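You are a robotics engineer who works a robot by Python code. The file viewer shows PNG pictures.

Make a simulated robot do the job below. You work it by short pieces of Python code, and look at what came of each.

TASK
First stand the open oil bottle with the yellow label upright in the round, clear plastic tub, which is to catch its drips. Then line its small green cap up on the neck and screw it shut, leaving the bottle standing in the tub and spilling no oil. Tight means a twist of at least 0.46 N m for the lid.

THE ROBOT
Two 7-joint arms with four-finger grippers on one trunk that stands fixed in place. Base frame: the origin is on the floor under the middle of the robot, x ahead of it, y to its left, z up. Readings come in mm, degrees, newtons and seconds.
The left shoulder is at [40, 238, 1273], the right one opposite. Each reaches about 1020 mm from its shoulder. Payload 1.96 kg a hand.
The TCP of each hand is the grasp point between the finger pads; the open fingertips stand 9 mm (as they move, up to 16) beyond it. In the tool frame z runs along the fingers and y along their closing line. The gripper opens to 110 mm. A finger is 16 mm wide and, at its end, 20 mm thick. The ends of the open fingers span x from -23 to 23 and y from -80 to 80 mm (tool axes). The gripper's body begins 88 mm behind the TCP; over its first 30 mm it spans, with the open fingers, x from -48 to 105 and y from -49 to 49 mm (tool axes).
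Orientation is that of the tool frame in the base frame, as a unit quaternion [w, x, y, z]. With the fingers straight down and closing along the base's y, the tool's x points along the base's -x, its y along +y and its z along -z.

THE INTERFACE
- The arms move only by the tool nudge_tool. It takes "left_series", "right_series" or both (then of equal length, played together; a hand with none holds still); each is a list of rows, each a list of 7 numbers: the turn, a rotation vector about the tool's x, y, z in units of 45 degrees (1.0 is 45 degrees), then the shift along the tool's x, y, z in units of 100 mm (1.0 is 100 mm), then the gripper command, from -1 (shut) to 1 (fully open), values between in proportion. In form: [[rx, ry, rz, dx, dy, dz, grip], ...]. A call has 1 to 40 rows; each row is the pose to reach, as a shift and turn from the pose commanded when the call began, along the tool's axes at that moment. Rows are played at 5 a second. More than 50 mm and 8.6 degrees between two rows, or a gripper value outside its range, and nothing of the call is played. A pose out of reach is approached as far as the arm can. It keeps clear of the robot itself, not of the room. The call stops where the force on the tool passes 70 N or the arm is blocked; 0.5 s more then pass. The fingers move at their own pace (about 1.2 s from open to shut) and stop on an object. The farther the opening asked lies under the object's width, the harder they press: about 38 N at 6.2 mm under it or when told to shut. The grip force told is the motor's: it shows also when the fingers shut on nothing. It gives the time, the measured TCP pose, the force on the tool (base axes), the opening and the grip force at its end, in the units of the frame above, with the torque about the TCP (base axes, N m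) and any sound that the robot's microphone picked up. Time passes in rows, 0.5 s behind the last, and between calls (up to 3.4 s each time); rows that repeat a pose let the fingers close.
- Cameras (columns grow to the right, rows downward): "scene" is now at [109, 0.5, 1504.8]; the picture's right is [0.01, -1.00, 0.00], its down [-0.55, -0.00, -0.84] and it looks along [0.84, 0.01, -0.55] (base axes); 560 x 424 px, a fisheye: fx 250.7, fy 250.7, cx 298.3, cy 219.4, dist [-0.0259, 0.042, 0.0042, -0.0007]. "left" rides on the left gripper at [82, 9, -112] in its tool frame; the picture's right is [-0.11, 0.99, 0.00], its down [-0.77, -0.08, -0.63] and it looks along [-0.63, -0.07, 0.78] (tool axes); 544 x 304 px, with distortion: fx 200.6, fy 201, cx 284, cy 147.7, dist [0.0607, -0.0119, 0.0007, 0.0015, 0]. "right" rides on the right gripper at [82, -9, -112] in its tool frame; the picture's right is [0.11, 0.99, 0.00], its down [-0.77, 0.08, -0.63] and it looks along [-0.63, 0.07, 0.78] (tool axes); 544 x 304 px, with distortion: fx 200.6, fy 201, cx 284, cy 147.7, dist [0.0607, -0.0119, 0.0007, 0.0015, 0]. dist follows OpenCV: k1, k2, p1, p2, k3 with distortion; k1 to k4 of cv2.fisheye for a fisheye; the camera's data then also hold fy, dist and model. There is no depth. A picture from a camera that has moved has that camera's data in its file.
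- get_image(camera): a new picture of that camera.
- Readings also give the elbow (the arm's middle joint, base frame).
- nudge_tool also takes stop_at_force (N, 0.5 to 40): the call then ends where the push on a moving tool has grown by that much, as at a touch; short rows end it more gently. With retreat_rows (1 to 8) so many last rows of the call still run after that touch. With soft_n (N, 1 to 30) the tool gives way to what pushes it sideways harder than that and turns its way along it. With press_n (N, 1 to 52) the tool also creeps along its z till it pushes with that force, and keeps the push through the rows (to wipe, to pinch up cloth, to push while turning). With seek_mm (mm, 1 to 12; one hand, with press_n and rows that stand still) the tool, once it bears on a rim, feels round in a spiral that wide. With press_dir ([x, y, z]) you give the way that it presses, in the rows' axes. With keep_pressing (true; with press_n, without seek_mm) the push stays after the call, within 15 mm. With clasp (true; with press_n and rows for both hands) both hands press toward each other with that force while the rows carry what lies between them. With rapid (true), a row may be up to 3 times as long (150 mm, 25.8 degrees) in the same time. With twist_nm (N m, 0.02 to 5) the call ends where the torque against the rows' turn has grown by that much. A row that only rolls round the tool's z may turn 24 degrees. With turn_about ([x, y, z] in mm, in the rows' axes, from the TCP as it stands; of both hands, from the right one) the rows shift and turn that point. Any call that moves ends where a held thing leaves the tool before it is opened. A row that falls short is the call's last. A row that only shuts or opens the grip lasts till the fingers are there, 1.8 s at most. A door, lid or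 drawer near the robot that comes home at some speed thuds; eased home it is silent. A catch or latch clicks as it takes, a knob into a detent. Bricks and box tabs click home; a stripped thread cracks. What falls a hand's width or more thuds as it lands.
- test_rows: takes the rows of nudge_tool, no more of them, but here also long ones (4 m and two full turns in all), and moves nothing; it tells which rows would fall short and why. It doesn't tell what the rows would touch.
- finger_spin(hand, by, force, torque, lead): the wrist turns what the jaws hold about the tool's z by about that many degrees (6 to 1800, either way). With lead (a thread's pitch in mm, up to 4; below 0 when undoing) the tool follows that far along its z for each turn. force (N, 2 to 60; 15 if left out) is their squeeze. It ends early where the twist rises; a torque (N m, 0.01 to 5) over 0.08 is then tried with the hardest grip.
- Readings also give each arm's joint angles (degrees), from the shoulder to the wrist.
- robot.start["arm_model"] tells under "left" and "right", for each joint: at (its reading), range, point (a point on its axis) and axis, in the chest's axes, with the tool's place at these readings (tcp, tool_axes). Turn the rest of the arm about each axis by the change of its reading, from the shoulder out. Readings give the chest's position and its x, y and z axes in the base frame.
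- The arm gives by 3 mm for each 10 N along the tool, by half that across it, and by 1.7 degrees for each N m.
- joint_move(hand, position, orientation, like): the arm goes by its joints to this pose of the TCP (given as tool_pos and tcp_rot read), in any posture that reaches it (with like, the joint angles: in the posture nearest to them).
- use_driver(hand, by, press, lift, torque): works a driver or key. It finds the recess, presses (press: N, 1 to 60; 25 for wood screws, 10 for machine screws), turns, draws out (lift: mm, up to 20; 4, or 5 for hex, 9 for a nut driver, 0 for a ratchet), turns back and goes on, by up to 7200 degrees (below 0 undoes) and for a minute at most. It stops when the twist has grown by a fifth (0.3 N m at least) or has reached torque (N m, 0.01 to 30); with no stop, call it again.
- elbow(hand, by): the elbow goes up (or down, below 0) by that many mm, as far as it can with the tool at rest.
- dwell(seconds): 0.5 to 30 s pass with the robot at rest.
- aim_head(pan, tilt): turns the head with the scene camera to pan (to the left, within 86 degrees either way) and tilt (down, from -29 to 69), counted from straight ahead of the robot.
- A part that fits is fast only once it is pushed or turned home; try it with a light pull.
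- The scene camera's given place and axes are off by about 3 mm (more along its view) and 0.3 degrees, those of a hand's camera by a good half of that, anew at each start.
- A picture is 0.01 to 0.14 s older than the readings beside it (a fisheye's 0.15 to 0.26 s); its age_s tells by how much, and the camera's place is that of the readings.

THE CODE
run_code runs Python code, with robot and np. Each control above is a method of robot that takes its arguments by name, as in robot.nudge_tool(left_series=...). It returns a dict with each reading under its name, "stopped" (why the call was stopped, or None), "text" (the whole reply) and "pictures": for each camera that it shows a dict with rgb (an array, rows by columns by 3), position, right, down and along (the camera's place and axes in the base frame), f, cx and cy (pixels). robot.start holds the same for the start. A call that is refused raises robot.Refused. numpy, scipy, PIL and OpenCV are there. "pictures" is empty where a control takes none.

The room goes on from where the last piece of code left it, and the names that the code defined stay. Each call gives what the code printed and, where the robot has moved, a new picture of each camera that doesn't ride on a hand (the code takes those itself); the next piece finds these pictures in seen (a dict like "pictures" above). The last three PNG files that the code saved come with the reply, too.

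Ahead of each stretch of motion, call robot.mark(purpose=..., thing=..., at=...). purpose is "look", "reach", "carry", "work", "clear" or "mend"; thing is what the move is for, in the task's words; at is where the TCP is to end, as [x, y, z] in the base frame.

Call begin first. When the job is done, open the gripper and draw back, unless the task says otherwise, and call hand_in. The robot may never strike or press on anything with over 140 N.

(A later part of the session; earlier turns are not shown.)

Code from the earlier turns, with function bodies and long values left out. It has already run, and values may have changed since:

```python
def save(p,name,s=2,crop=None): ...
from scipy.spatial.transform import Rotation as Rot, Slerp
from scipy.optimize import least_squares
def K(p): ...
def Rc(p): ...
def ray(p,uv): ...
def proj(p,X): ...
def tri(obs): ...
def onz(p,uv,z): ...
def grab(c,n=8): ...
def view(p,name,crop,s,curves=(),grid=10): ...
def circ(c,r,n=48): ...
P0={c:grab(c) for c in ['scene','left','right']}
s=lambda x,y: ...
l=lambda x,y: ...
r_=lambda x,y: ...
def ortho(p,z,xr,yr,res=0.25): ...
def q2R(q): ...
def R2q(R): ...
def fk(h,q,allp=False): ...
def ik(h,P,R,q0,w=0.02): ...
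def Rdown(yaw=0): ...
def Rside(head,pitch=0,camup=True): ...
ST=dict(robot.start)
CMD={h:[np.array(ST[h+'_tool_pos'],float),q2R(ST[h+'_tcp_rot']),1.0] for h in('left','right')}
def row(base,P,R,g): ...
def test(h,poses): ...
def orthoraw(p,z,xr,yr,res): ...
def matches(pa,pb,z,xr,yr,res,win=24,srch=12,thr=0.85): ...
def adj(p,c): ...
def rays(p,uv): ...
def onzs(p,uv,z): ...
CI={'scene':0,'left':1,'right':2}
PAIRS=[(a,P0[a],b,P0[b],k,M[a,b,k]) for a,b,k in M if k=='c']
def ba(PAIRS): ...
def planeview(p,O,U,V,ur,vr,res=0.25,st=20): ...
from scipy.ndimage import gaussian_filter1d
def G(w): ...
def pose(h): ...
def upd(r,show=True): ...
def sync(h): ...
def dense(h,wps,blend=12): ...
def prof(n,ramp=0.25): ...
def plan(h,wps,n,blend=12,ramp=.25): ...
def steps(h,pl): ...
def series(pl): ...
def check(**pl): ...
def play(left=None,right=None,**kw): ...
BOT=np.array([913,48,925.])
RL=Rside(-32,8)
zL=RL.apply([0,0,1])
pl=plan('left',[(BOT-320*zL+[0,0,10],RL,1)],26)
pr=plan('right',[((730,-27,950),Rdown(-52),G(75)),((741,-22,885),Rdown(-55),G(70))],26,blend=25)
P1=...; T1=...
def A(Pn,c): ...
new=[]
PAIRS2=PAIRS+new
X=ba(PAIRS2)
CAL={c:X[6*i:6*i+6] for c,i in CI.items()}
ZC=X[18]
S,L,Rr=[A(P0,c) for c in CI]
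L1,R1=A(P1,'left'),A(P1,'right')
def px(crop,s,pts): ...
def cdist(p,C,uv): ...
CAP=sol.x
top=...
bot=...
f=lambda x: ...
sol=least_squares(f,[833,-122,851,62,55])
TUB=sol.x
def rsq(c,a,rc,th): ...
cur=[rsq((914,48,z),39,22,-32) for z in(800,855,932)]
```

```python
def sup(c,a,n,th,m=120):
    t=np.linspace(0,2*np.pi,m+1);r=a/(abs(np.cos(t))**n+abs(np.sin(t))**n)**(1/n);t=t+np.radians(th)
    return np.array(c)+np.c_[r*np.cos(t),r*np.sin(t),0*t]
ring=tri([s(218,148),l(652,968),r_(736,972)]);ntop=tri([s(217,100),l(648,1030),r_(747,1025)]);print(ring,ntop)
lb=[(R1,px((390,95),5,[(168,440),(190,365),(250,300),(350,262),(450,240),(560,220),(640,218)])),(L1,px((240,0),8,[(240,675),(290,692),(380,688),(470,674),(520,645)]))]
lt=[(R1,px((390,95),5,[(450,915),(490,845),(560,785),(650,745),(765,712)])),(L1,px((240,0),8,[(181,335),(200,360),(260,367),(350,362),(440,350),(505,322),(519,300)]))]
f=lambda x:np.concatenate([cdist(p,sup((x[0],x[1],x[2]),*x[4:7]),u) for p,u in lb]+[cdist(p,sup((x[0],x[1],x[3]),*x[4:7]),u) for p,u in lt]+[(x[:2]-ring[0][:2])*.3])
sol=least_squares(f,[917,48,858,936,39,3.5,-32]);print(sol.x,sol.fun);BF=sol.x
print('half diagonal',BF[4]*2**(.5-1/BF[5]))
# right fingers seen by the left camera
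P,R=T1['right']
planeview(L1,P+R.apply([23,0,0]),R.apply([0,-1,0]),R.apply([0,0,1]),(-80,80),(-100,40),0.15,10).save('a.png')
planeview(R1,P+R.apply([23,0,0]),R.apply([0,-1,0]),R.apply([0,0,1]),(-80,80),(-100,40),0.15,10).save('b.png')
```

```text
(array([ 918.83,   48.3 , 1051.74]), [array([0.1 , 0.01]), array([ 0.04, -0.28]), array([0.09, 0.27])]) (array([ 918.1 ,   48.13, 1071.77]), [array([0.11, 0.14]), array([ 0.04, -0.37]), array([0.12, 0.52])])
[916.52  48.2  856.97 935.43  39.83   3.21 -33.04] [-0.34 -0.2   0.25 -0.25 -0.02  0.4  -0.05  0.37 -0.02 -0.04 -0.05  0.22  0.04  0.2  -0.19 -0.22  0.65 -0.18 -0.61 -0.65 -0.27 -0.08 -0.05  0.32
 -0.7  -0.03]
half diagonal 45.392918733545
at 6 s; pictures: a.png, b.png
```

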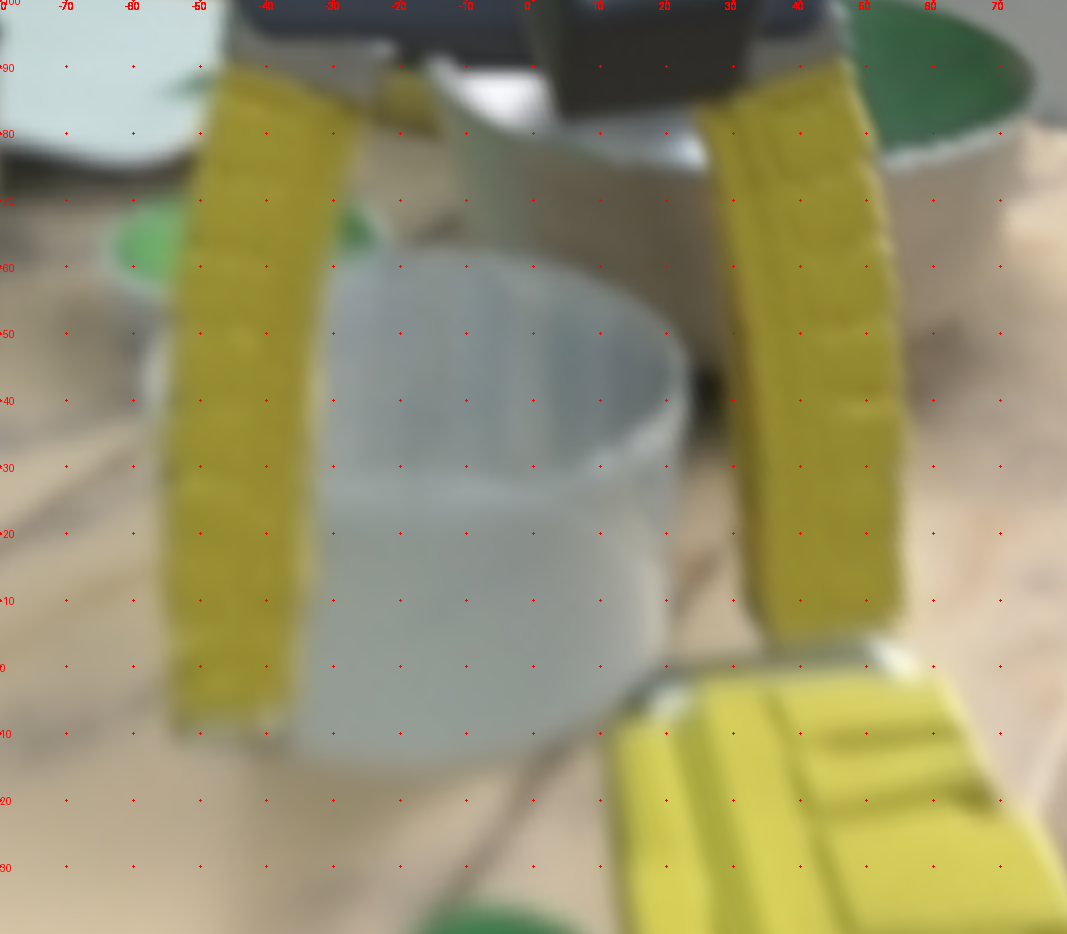

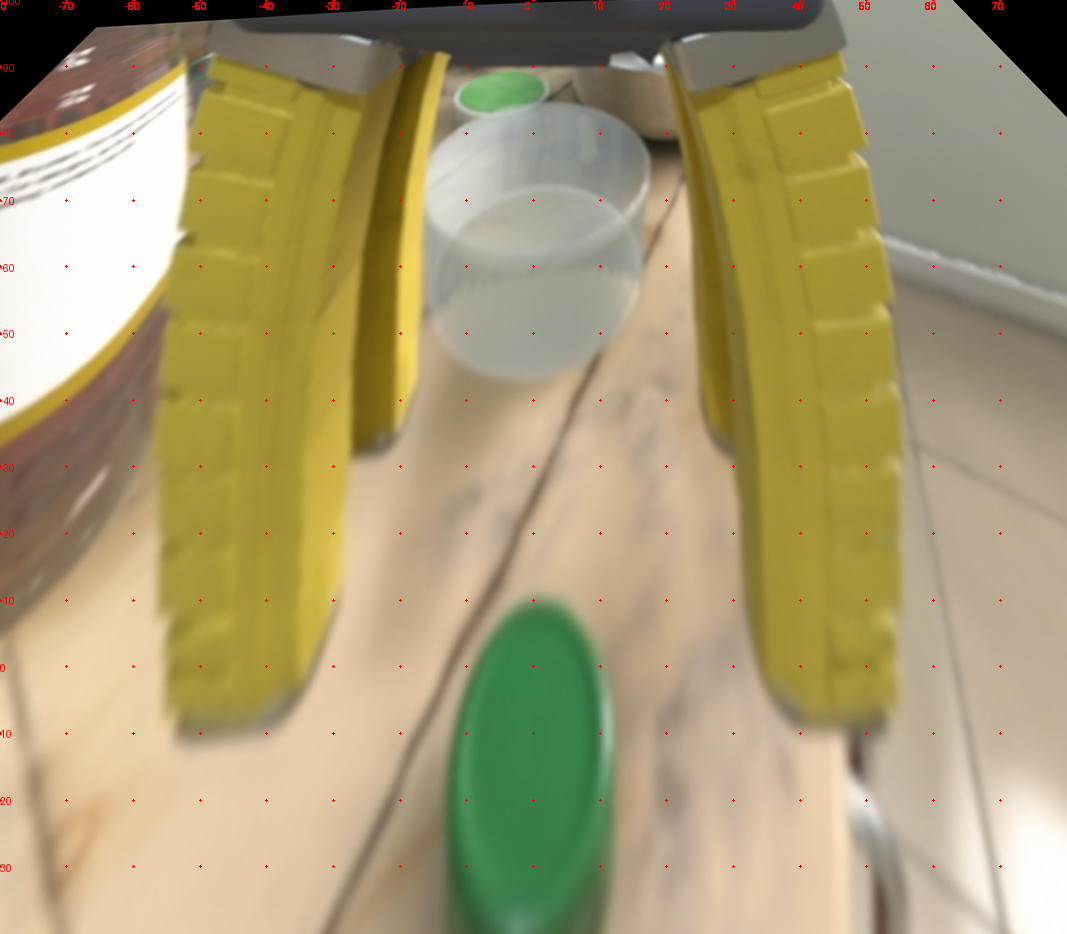

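```python
RR=Rdown(-55)
pr=plan('right',[((746,-21.9,845),RR,G(52)),((746,-21.9,815),RR,G(52))],9,blend=6,ramp=.45)
if check(right=pr):
    robot.mark(purpose='reach',thing='small green cap',at=[746,-22,815])
    play(right=pr)
    P2={c:grab(c) for c in CI};T2={h:pose(h) for h in CMD}
    P,R=CMD['right'][:2]
    view(A(P2,'right'),'a.png',(210,70,370,200),7,[circ((*P[:2],816.2),17.7),circ((*CAP[:2],799.5),17.7),[P]])
    view(A(P2,'left'),'b.png',(320,70,410,150),12,[circ((*CAP[:2],816.2),17.7),[P]])
    print(P2['right']['position'],R.inv().apply(P2['right']['position']-P),R.inv().apply(P1['right']['position']-np.array([741,-22,885])))
```

```text
right max step [11.5  0. ]
every row is in reach
time: 8.5
left_tool_pos: [642.0, 216.5, 979.6]
left_tcp_rot: [0.18, 0.725, -0.207, 0.631]
left_ft_force: [0.6, -0.1, -0.3]
left_torque: [-0.01, 0.01, 0.01]
left_gripper_width: 109.7
left_grasp_force: 0.1
left_joint angles: [10.5, 27.0, -10.3, 112.8, -140.1, 40.8, -27.7]
left_elbow: [142.6, 436.9, 888.5]
right_tool_pos: [745.3, -20.0, 816.1]
right_tcp_rot: [0.0, 0.462, 0.887, 0.0]
right_ft_force: [-1.6, -1.7, 5.4]
right_torque: [-0.04, -0.01, -0.01]
right_gripper_width: 52.5
right_grasp_force: 3.5
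right_joint angles: [72.1, -2.6, -90.4, 31.6, -126.3, 89.5, -115.9]
right_elbow: [459.8, -187.1, 1139.7]
right joints allow a turn about the tool's z of: [290.0, -60.0]
chest position: [0.1, -0.1, 1273.6]
chest axes: [[1.0, -0.0001, 0.0002], [0.0001, 1.0, 0.0], [-0.0002, 0.0, 1.0]]
head pan, tilt: [0.4, 33.3]
right err [-0.7  1.9  1.1] [ 0.    0.   -0.03]
[691.8  42.9 926.6] [  84.17   -7.23 -111.6 ] [  83.24   -8.86 -110.4 ]
at 9 s; pictures: scene, a.png, b.png
```

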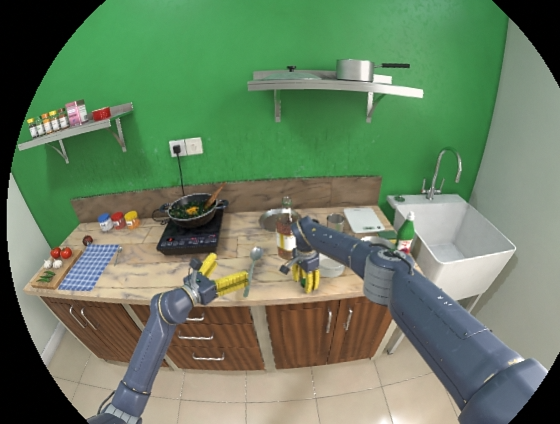

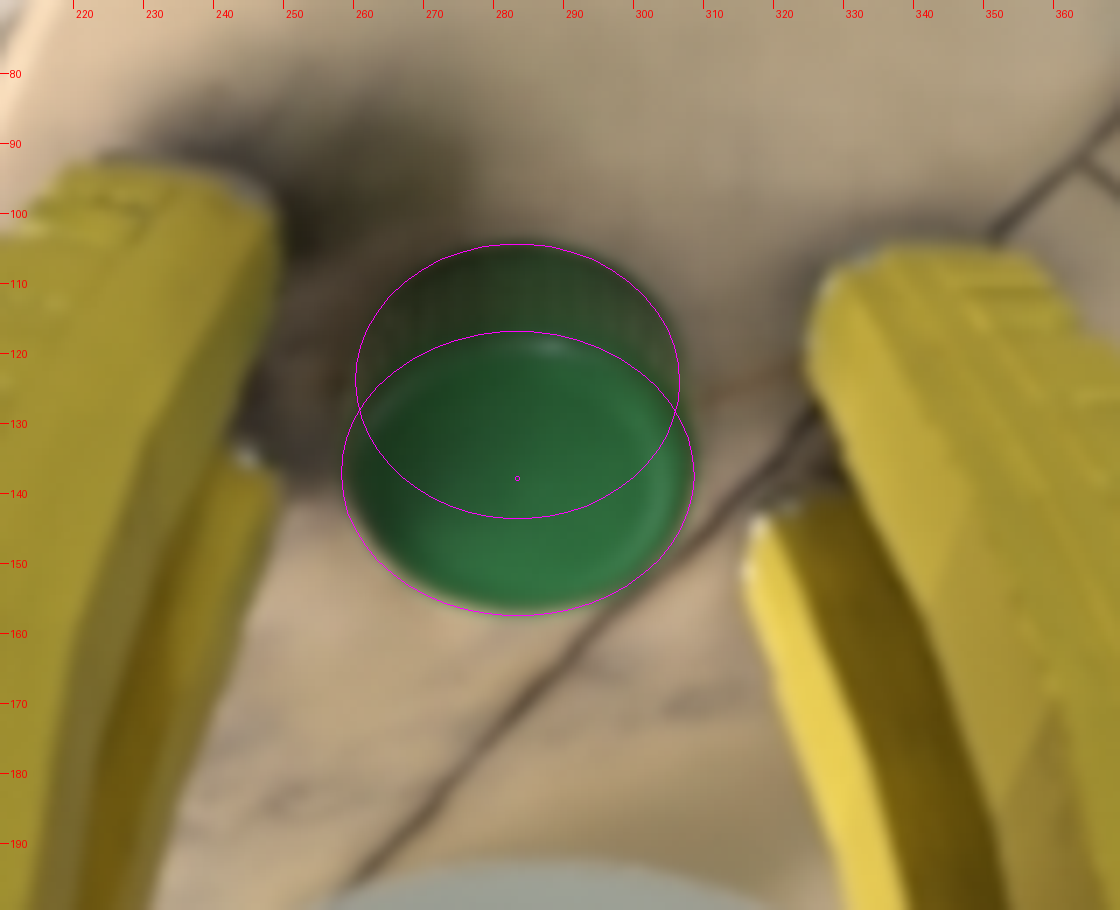

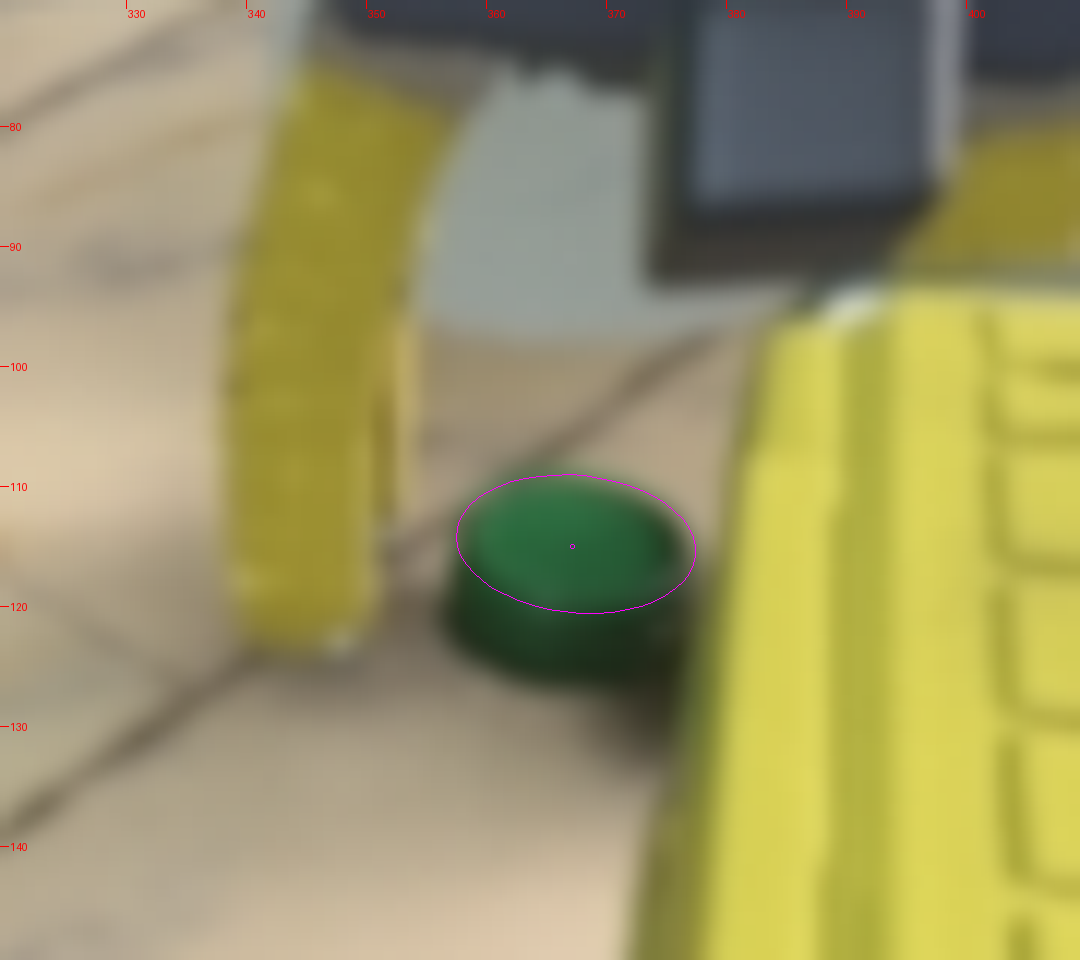

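```python
Pg=np.array([746.3,-23.2,816.2])
play(right=[(Pg,RR,G(w)) for w in(44,36,30,24,24,24)])
P3={c:grab(c) for c in CI};T3={h:pose(h) for h in CMD}
P,R=pose('right')
view(A(P3,'right'),'a.png',(210,70,370,200),7,[circ((*P[:2],816.2),17.7),circ((*CAP[:2],799.5),17.7),[P]])
view(A(P3,'left'),'b.png',(320,70,410,150),12,[[P]])
```

```text
time: 10.2
left_tool_pos: [642.1, 216.5, 979.5]
left_tcp_rot: [0.18, 0.726, -0.208, 0.631]
left_ft_force: [-0.6, -0.8, 0.4]
left_mean force: [0.2, 0.2, 0.05]
left_torque: [-0.03, -0.02, 0.05]
left_gripper_width: 109.7
left_grasp_force: 0.0
left_joint angles: [10.5, 27.0, -10.3, 112.8, -140.1, 40.8, -27.7]
left_elbow: [142.6, 436.9, 888.5]
right_tool_pos: [746.4, -21.9, 815.3]
right_tcp_rot: [0.0, 0.46, 0.888, 0.0]
right_ft_force: [-0.3, 0.0, 0.2]
right_mean force: [-0.07, 0.21, 0.57]
right_torque: [0.01, 0.0, -0.01]
right_gripper_width: 26.3
right_grasp_force: 12.1
right_joint angles: [72.1, -2.2, -90.5, 32.2, -126.3, 89.4, -115.8]
right_elbow: [458.8, -189.5, 1136.0]
right joints allow a turn about the tool's z of: [290.0, -60.0]
chest position: [0.3, -0.1, 1273.6]
chest axes: [[1.0, 0.0, 0.0], [0.0, 1.0, 0.0], [0.0, 0.0, 1.0]]
head pan, tilt: [0.4, 33.3]
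right err [ 0.1  1.3 -0.9] [0.   0.   0.23]
at 10 s; pictures: scene, a.png, b.png
```

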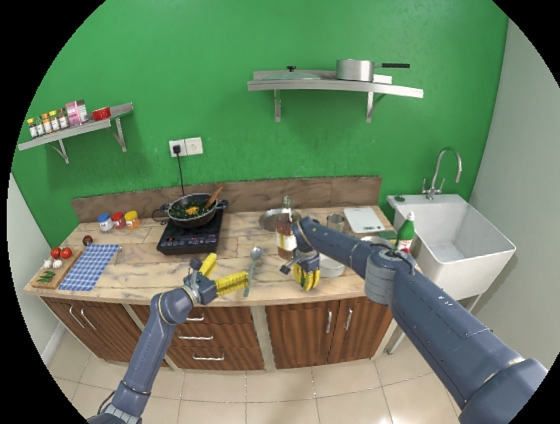

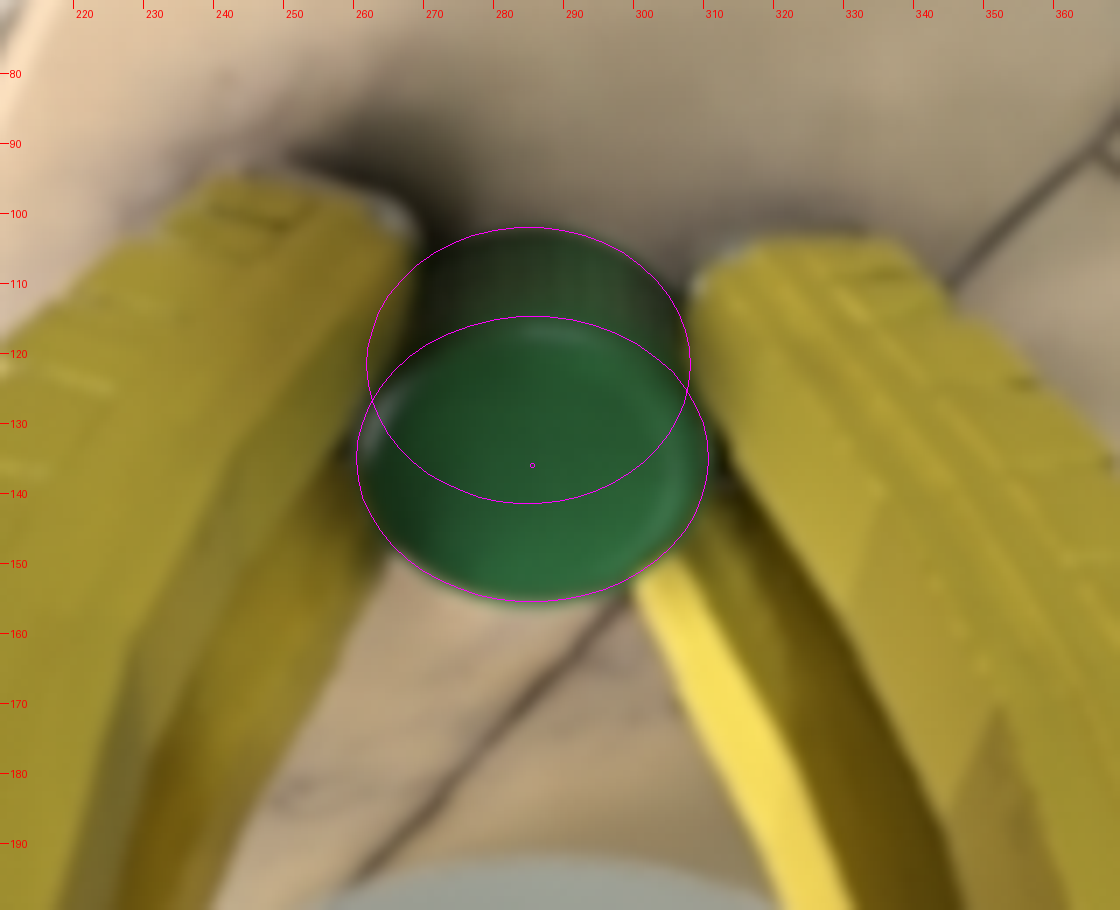

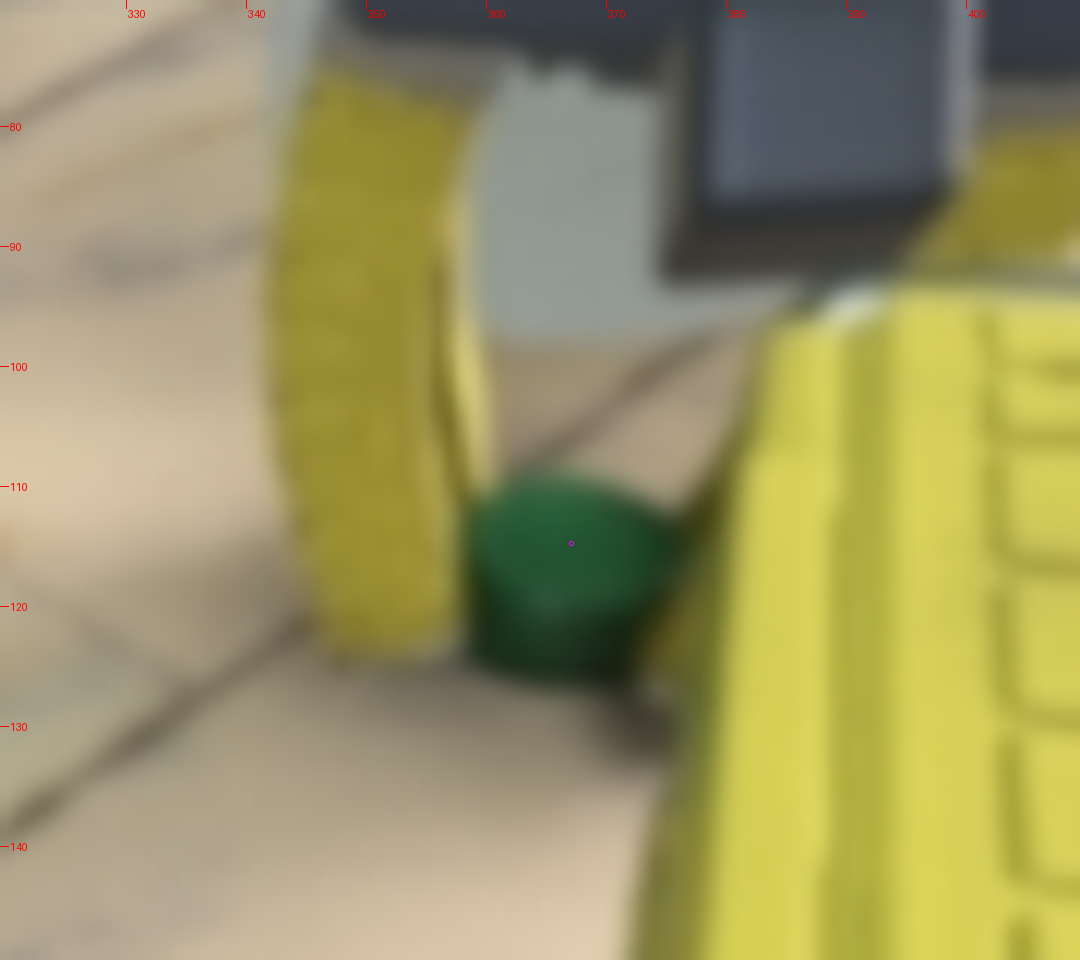

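```python
BOT=np.array([917,48.2,930.]);RL=Rside(-33,8);zL=RL.apply([0,0,1])
GC=G(18)
hold=[(Pg,RR,GC)]*3
CMD['right'][2]=GC
pr=hold+plan('right',[(Pg+[0,0,55],RR,GC),((730,-250,1120),Rdown(-50),GC)],16,blend=14,ramp=.3)
pl=[tuple(CMD['left'])]*11+plan('left',[(BOT-95*zL,RL,1)],12,ramp=.4)
pr+= [pr[-1]]*(len(pl)-len(pr))
for a,b in list(zip(pl,pr))[9:18]: print(a[0],b[0])
if check(left=pl,right=pr):
    robot.mark(purpose='carry',thing='small green cap',at=[730,-250,1120])
    play(pl,pr)
    P4={c:grab(c) for c in CI};T4={h:pose(h) for h in CMD}
    P,R=pose('right')
    view(A(P4,'right'),'a.png',(0,0,544,304),2.5,[circ(P,17.7),circ(P-[0,0,16.5],17.7)],grid=50)
    view(A(P4,'left'),'b.png',(0,0,544,304),2.5,[sup((*BF[:2],z),*BF[4:7]) for z in BF[2:4]],grid=50)
```

```text
[644.27 215.92 979.54] [740.99 -97.06 952.22]
[644.27 215.92 979.54] [ 739.48 -118.1   975.3 ]
[647.96 213.7  978.84] [ 737.97 -139.13  998.38]
[658.66 207.27 976.84] [ 736.46 -160.17 1021.46]
[675.23 197.32 973.73] [ 734.94 -181.21 1044.53]
[695.9  184.89 969.86] [ 733.44 -202.14 1067.5 ]
[718.49 171.32 965.63] [ 732.06 -221.3  1088.52]
[741.18 157.68 961.38] [ 730.96 -236.66 1105.36]
[763.88 144.04 957.13] [ 730.25 -246.57 1116.24]
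left max step [26.8  0.1]
right max step [31.3  0.5]
every row is in reach
time: 15.6
left_tool_pos: [837.8, 99.2, 944.1]
left_tcp_rot: [0.188, 0.723, -0.214, 0.629]
left_ft_force: [-0.3, 0.1, -0.6]
left_torque: [-0.02, -0.02, 0.0]
left_gripper_width: 109.7
left_grasp_force: 0.1
left_joint angles: [35.9, 12.6, -24.6, 72.0, -125.6, 27.4, -43.5]
left_elbow: [319.9, 317.4, 939.6]
right_tool_pos: [729.5, -249.7, 1117.9]
right_tcp_rot: [-0.001, 0.423, 0.906, 0.0]
right_ft_force: [-1.0, -0.1, 0.8]
right_torque: [-0.01, 0.04, 0.03]
right_gripper_width: 23.7
right_grasp_force: 24.5
right_joint angles: [97.8, 30.0, -93.5, 67.3, -121.3, 113.8, -130.1]
right_elbow: [436.8, -428.5, 1326.0]
left joints allow a turn about the tool's z of: [200.0, -150.0]
right joints allow a turn about the tool's z of: [320.0, -40.0]
chest position: [0.3, -0.2, 1273.6]
chest axes: [[1.0, 0.0, 0.0], [0.0, 1.0, 0.0001], [0.0, -0.0001, 1.0]]
head pan, tilt: [0.4, 33.3]
left err [-0.3  -0.24  0.88] [-0.18  0.01 -0.11]
right err [-0.5  0.3 -2.1] [ 0.05  0.1  -0.05]
at 16 s; pictures: scene, a.png, b.png
```

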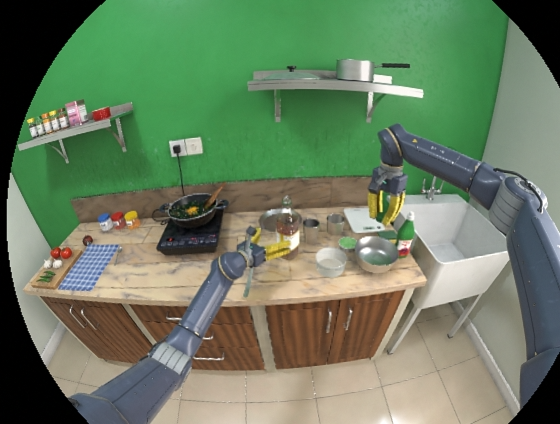

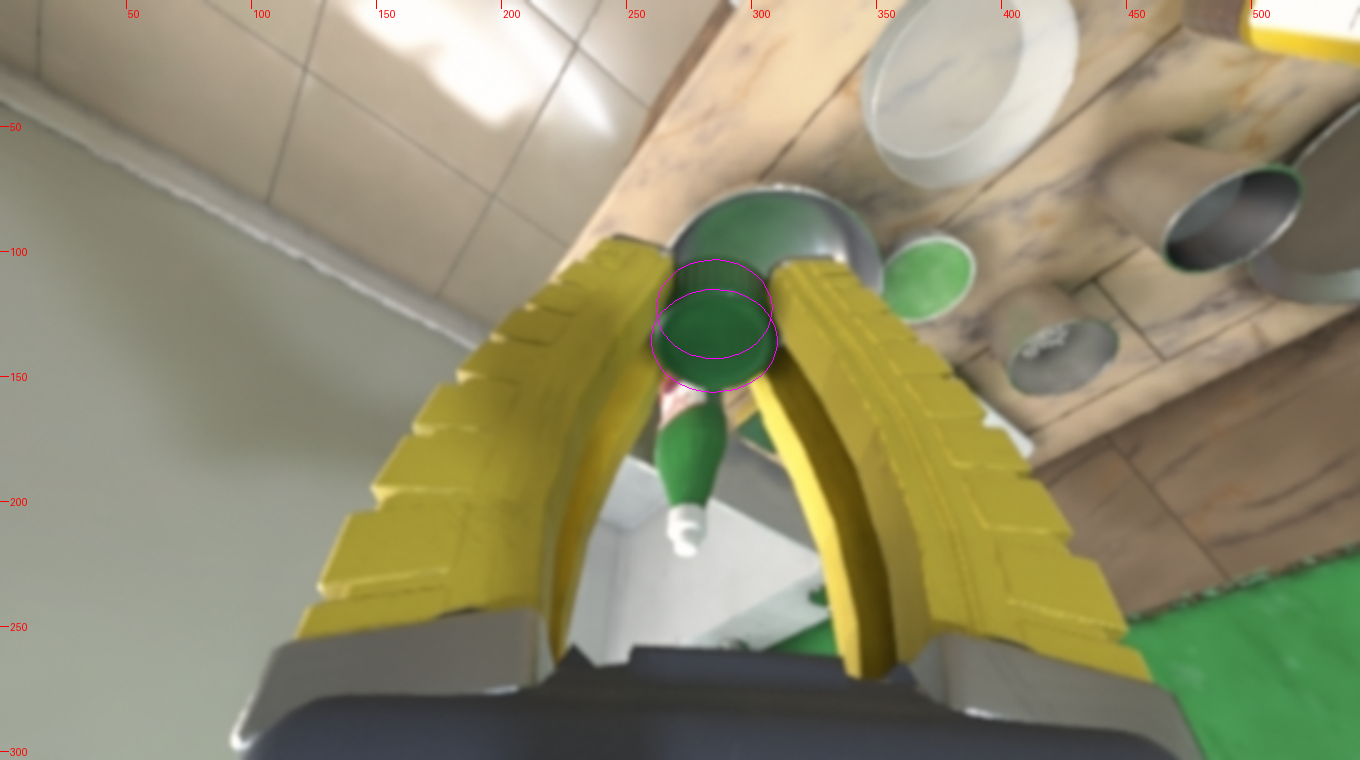

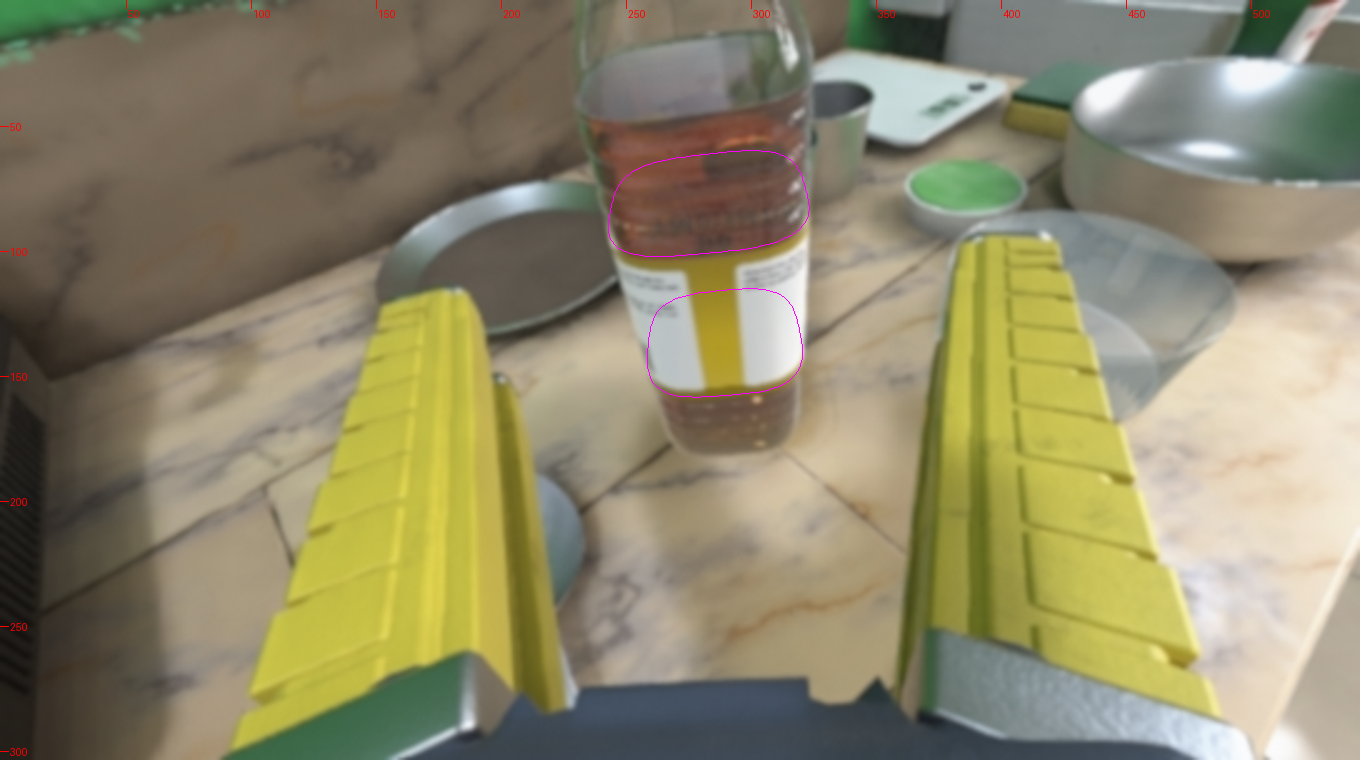

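```python
PGL=BOT+7*zL
pl=plan('left',[(PGL,RL,1)],10,ramp=.45)+[(PGL,RL,G(w)) for w in(98,88,81,75,69,66,66,66)]
if check(left=pl):
    robot.mark(purpose='reach',thing='open oil bottle with the yellow label',at=PGL.tolist())
    play(pl)
    P5={c:grab(c) for c in CI};T5={h:pose(h) for h in CMD}
    view(A(P5,'left'),'b.png',(0,0,544,304),2.5,[sup((*BF[:2],z),*BF[4:7]) for z in BF[2:4]],grid=50)
    view(A(P5,'scene'),'a.png',(240,185,365,295),8,[circ((917.5,48.2,1052),17)])
```

```text
left max step [15.1  0. ]
every row is in reach
time: 20.8
left_tool_pos: [923.2, 44.1, 927.9]
left_tcp_rot: [0.186, 0.723, -0.214, 0.63]
left_ft_force: [2.5, 1.5, 0.6]
left_mean force: [1.61, 0.9, 0.24]
left_torque: [0.0, -0.19, 0.0]
left_gripper_width: 77.1
left_grasp_force: 30.0
left_joint angles: [49.8, 1.1, -22.3, 39.1, -92.2, 23.6, -84.2]
left_elbow: [395.5, 232.5, 1010.4]
right_tool_pos: [729.6, -249.4, 1117.8]
right_tcp_rot: [-0.001, 0.423, 0.906, 0.0]
right_ft_force: [-0.4, -0.1, -1.3]
right_mean force: [0.12, 0.16, -0.05]
right_torque: [0.01, 0.05, -0.01]
right_gripper_width: 23.7
right_grasp_force: 24.7
right_joint angles: [97.8, 29.9, -93.5, 67.3, -121.3, 113.8, -130.1]
right_elbow: [436.8, -428.5, 1326.0]
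left joints allow a turn about the tool's z of: [90.0, -260.0]
chest position: [0.5, -0.1, 1273.6]
chest axes: [[1.0, 0.0, -0.0001], [0.0, 1.0, 0.0], [0.0001, 0.0, 1.0]]
head pan, tilt: [0.4, 33.3]
left err [ 0.39 -0.32 -1.13] [-0.03 -0.13  0.06]
at 21 s; pictures: scene, b.png, a.png
```

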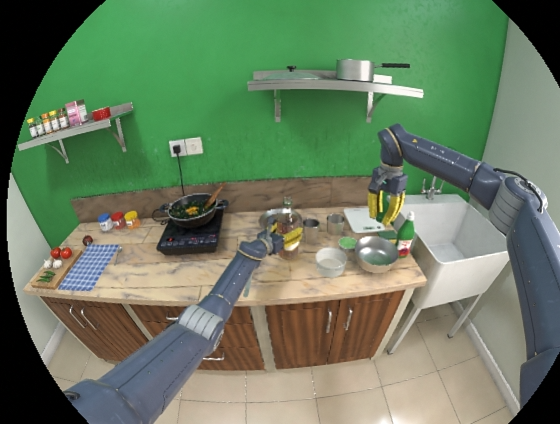

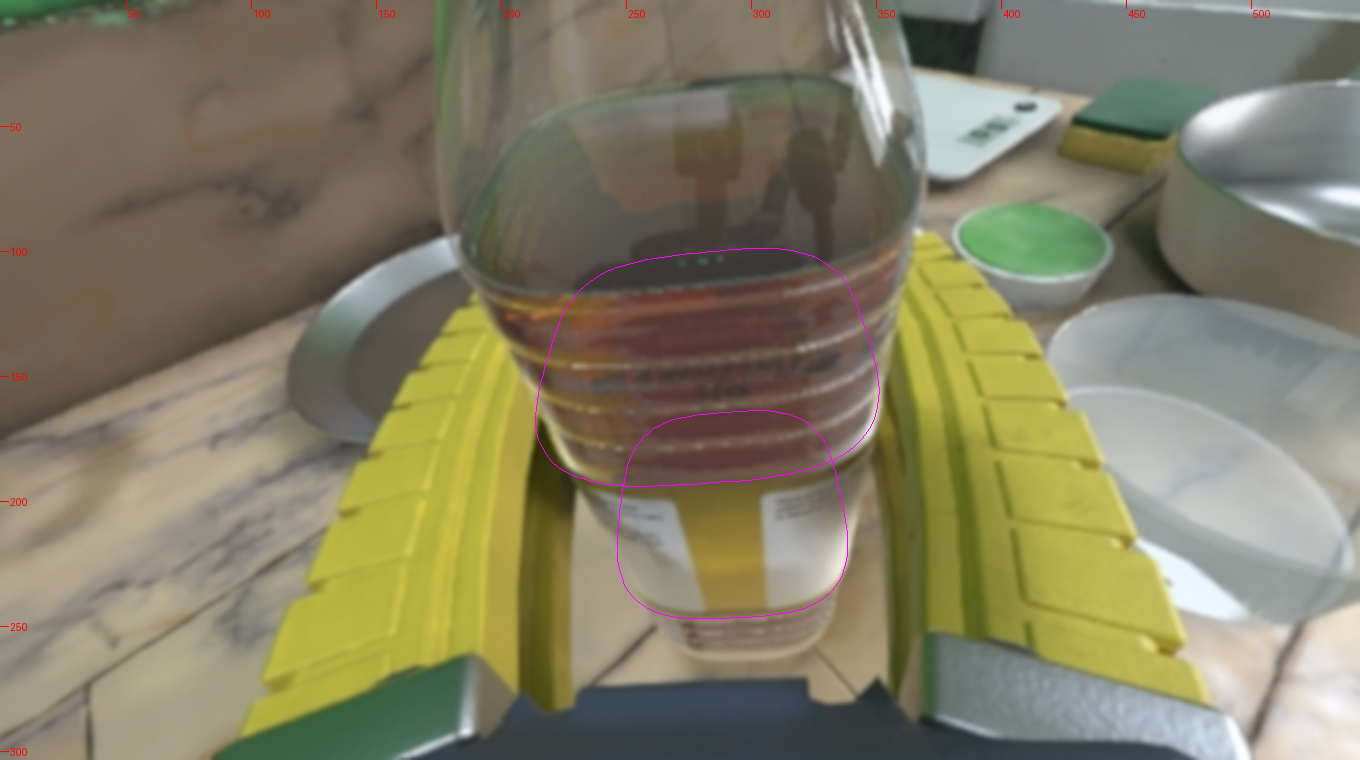

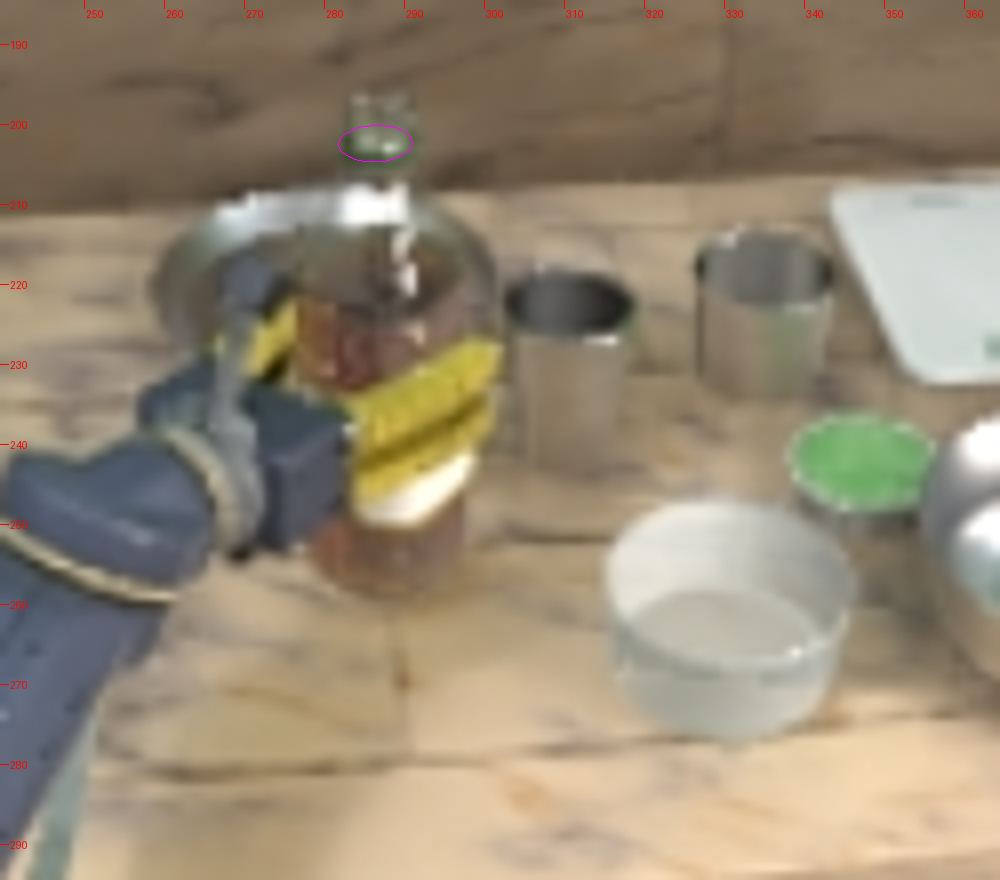

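```python
CMD['left'][2]=-1
pl=[(PGL,RL,-1)]*2+plan('left',[(PGL+[0,0,28],RL,-1)],5,ramp=.5)
robot.mark(purpose='carry',thing='open oil bottle with the yellow label',at=[843,-128,932])
play(pl)
P6={c:grab(c) for c in CI};T6={h:pose(h) for h in CMD}
def held(C,T): return T[1].apply(T5['left'][1].inv().apply(np.array(C)-T5['left'][0]))+T[0]
view(A(P6,'left'),'b.png',(0,0,544,304),2.5,[held(sup((*BF[:2],z),*BF[4:7]),T6['left']) for z in BF[2:4]],grid=50)
view(A(P6,'scene'),'a.png',(240,175,365,285),8,[held(circ((917.5,48.2,1052),17),T6['left'])])
```

```text
time: 22.7
left_tool_pos: [922.4, 44.4, 957.5]
left_tcp_rot: [0.188, 0.724, -0.215, 0.628]
left_ft_force: [0.5, -0.5, -8.1]
left_torque: [-0.05, -0.05, -0.01]
left_gripper_width: 77.1
left_grasp_force: 29.9
left_joint angles: [50.4, 3.8, -28.1, 44.9, -100.7, 21.7, -67.6]
left_elbow: [397.4, 251.7, 1014.7]
right_tool_pos: [729.7, -249.7, 1117.6]
right_tcp_rot: [-0.001, 0.423, 0.906, 0.001]
right_ft_force: [0.3, -0.6, -0.9]
right_torque: [0.01, 0.02, 0.03]
right_gripper_width: 23.7
right_grasp_force: 25.0
right_joint angles: [97.8, 30.0, -93.5, 67.3, -121.3, 113.8, -130.1]
right_elbow: [434.4, -431.6, 1327.9]
left joints allow a turn about the tool's z of: [100.0, -270.0]
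chest position: [0.7, -0.2, 1273.6]
chest axes: [[1.0, 0.0, -0.0003], [0.0, 1.0, 0.0001], [0.0003, -0.0001, 1.0]]
head pan, tilt: [0.4, 33.3]
left err [-0.41 -0.02  0.47] [-0.06  0.14 -0.19]
at 23 s; pictures: scene, b.png, a.png
```

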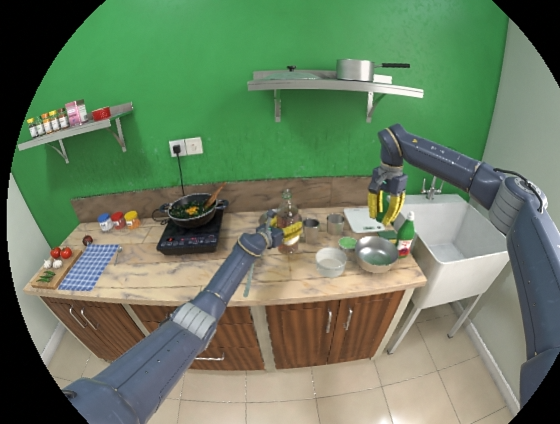

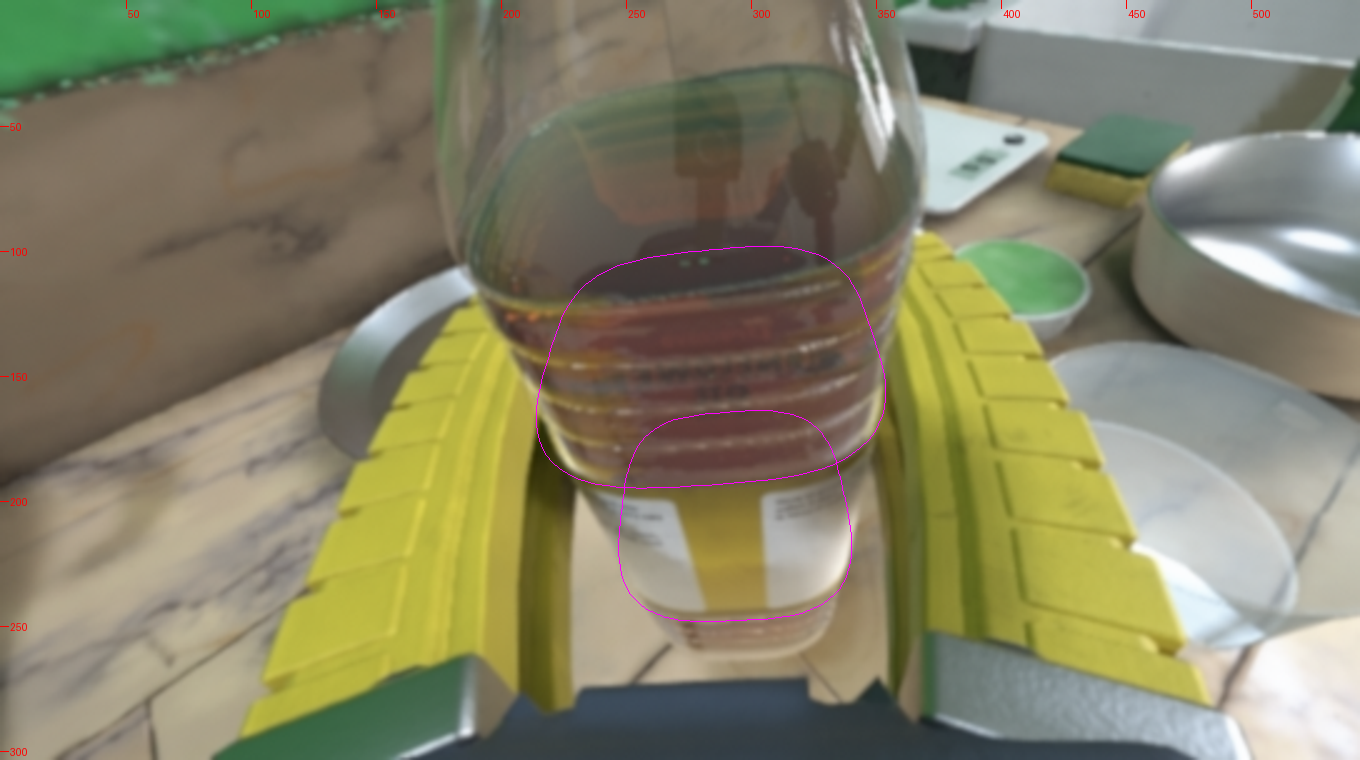

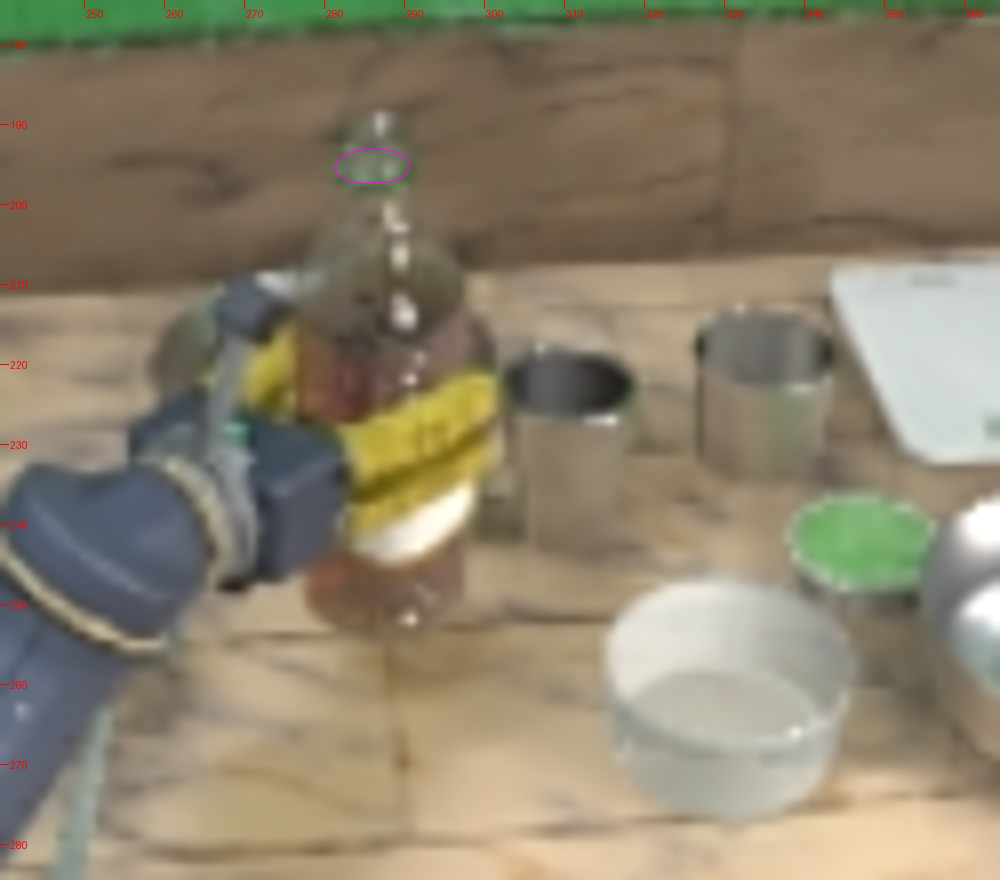

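```python
RL2=Rside(-42,8)
OFFB=RL.inv().apply(np.array([916.6,48.2,ZC])-PGL)   # bottle base in the left tool frame
def tcp_for_base(B,R=RL2): return np.array(B,float)-R.apply(OFFB)
pl=plan('left',[(tcp_for_base((900,16,884),Rside(-35,8)),Rside(-35,8),-1),(tcp_for_base((840,-118,886)),RL2,-1),(tcp_for_base((838,-122.7,868)),RL2,-1)],18,blend=10,ramp=.4)
if check(left=pl):
    play(pl)
    P7={c:grab(c) for c in CI};T7={h:pose(h) for h in CMD}
    cur=[circ(TUB[:3],TUB[3]),circ((*TUB[:2],ZC+3),53),held(sup((*BF[:2],ZC+8),*BF[4:7]),T7['left'])]
    print(held((*BF[:2],ZC),T7['left']))
    view(A(P7,'left'),'b.png',(0,0,544,304),2.5,cur,grid=50)
    view(A(P7,'right'),'c.png',(0,0,544,304),2.5,cur,grid=50)
    view(A(P7,'scene'),'a.png',(270,175,395,295),8,cur+[held(circ((917.5,48.2,1052),17),T7['left'])])
```

```text
left max step [18.3  0.9]
every row is in reach
time: 26.5
left_tool_pos: [843.9, -127.5, 997.6]
left_tcp_rot: [0.234, 0.705, -0.268, 0.614]
left_ft_force: [-0.6, 0.7, -8.9]
left_torque: [-0.06, -0.01, 0.0]
left_gripper_width: 77.1
left_grasp_force: 29.8
left_joint angles: [46.4, -3.4, -34.2, 60.6, -137.2, 25.4, -32.9]
left_elbow: [378.5, 192.2, 988.2]
right_tool_pos: [729.8, -249.6, 1117.6]
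right_tcp_rot: [-0.001, 0.423, 0.906, 0.0]
right_ft_force: [-0.4, -0.4, -0.2]
right_torque: [0.0, 0.01, -0.01]
right_gripper_width: 23.7
right_grasp_force: 25.3
right_joint angles: [97.8, 30.0, -93.5, 67.3, -121.3, 113.8, -130.1]
right_elbow: [436.1, -428.8, 1324.7]
left joints allow a turn about the tool's z of: [200.0, -60.0]
chest position: [0.7, -0.2, 1273.6]
chest axes: [[1.0, 0.0, -0.0003], [0.0, 1.0, 0.0001], [0.0003, -0.0001, 1.0]]
head pan, tilt: [0.4, 33.3]
left err [ 0.35 -0.1  -0.15] [-0.12 -0.06  0.33]
[ 837.79 -122.58  868.98]
at 27 s; pictures: scene, b.png, c.png, a.png
```

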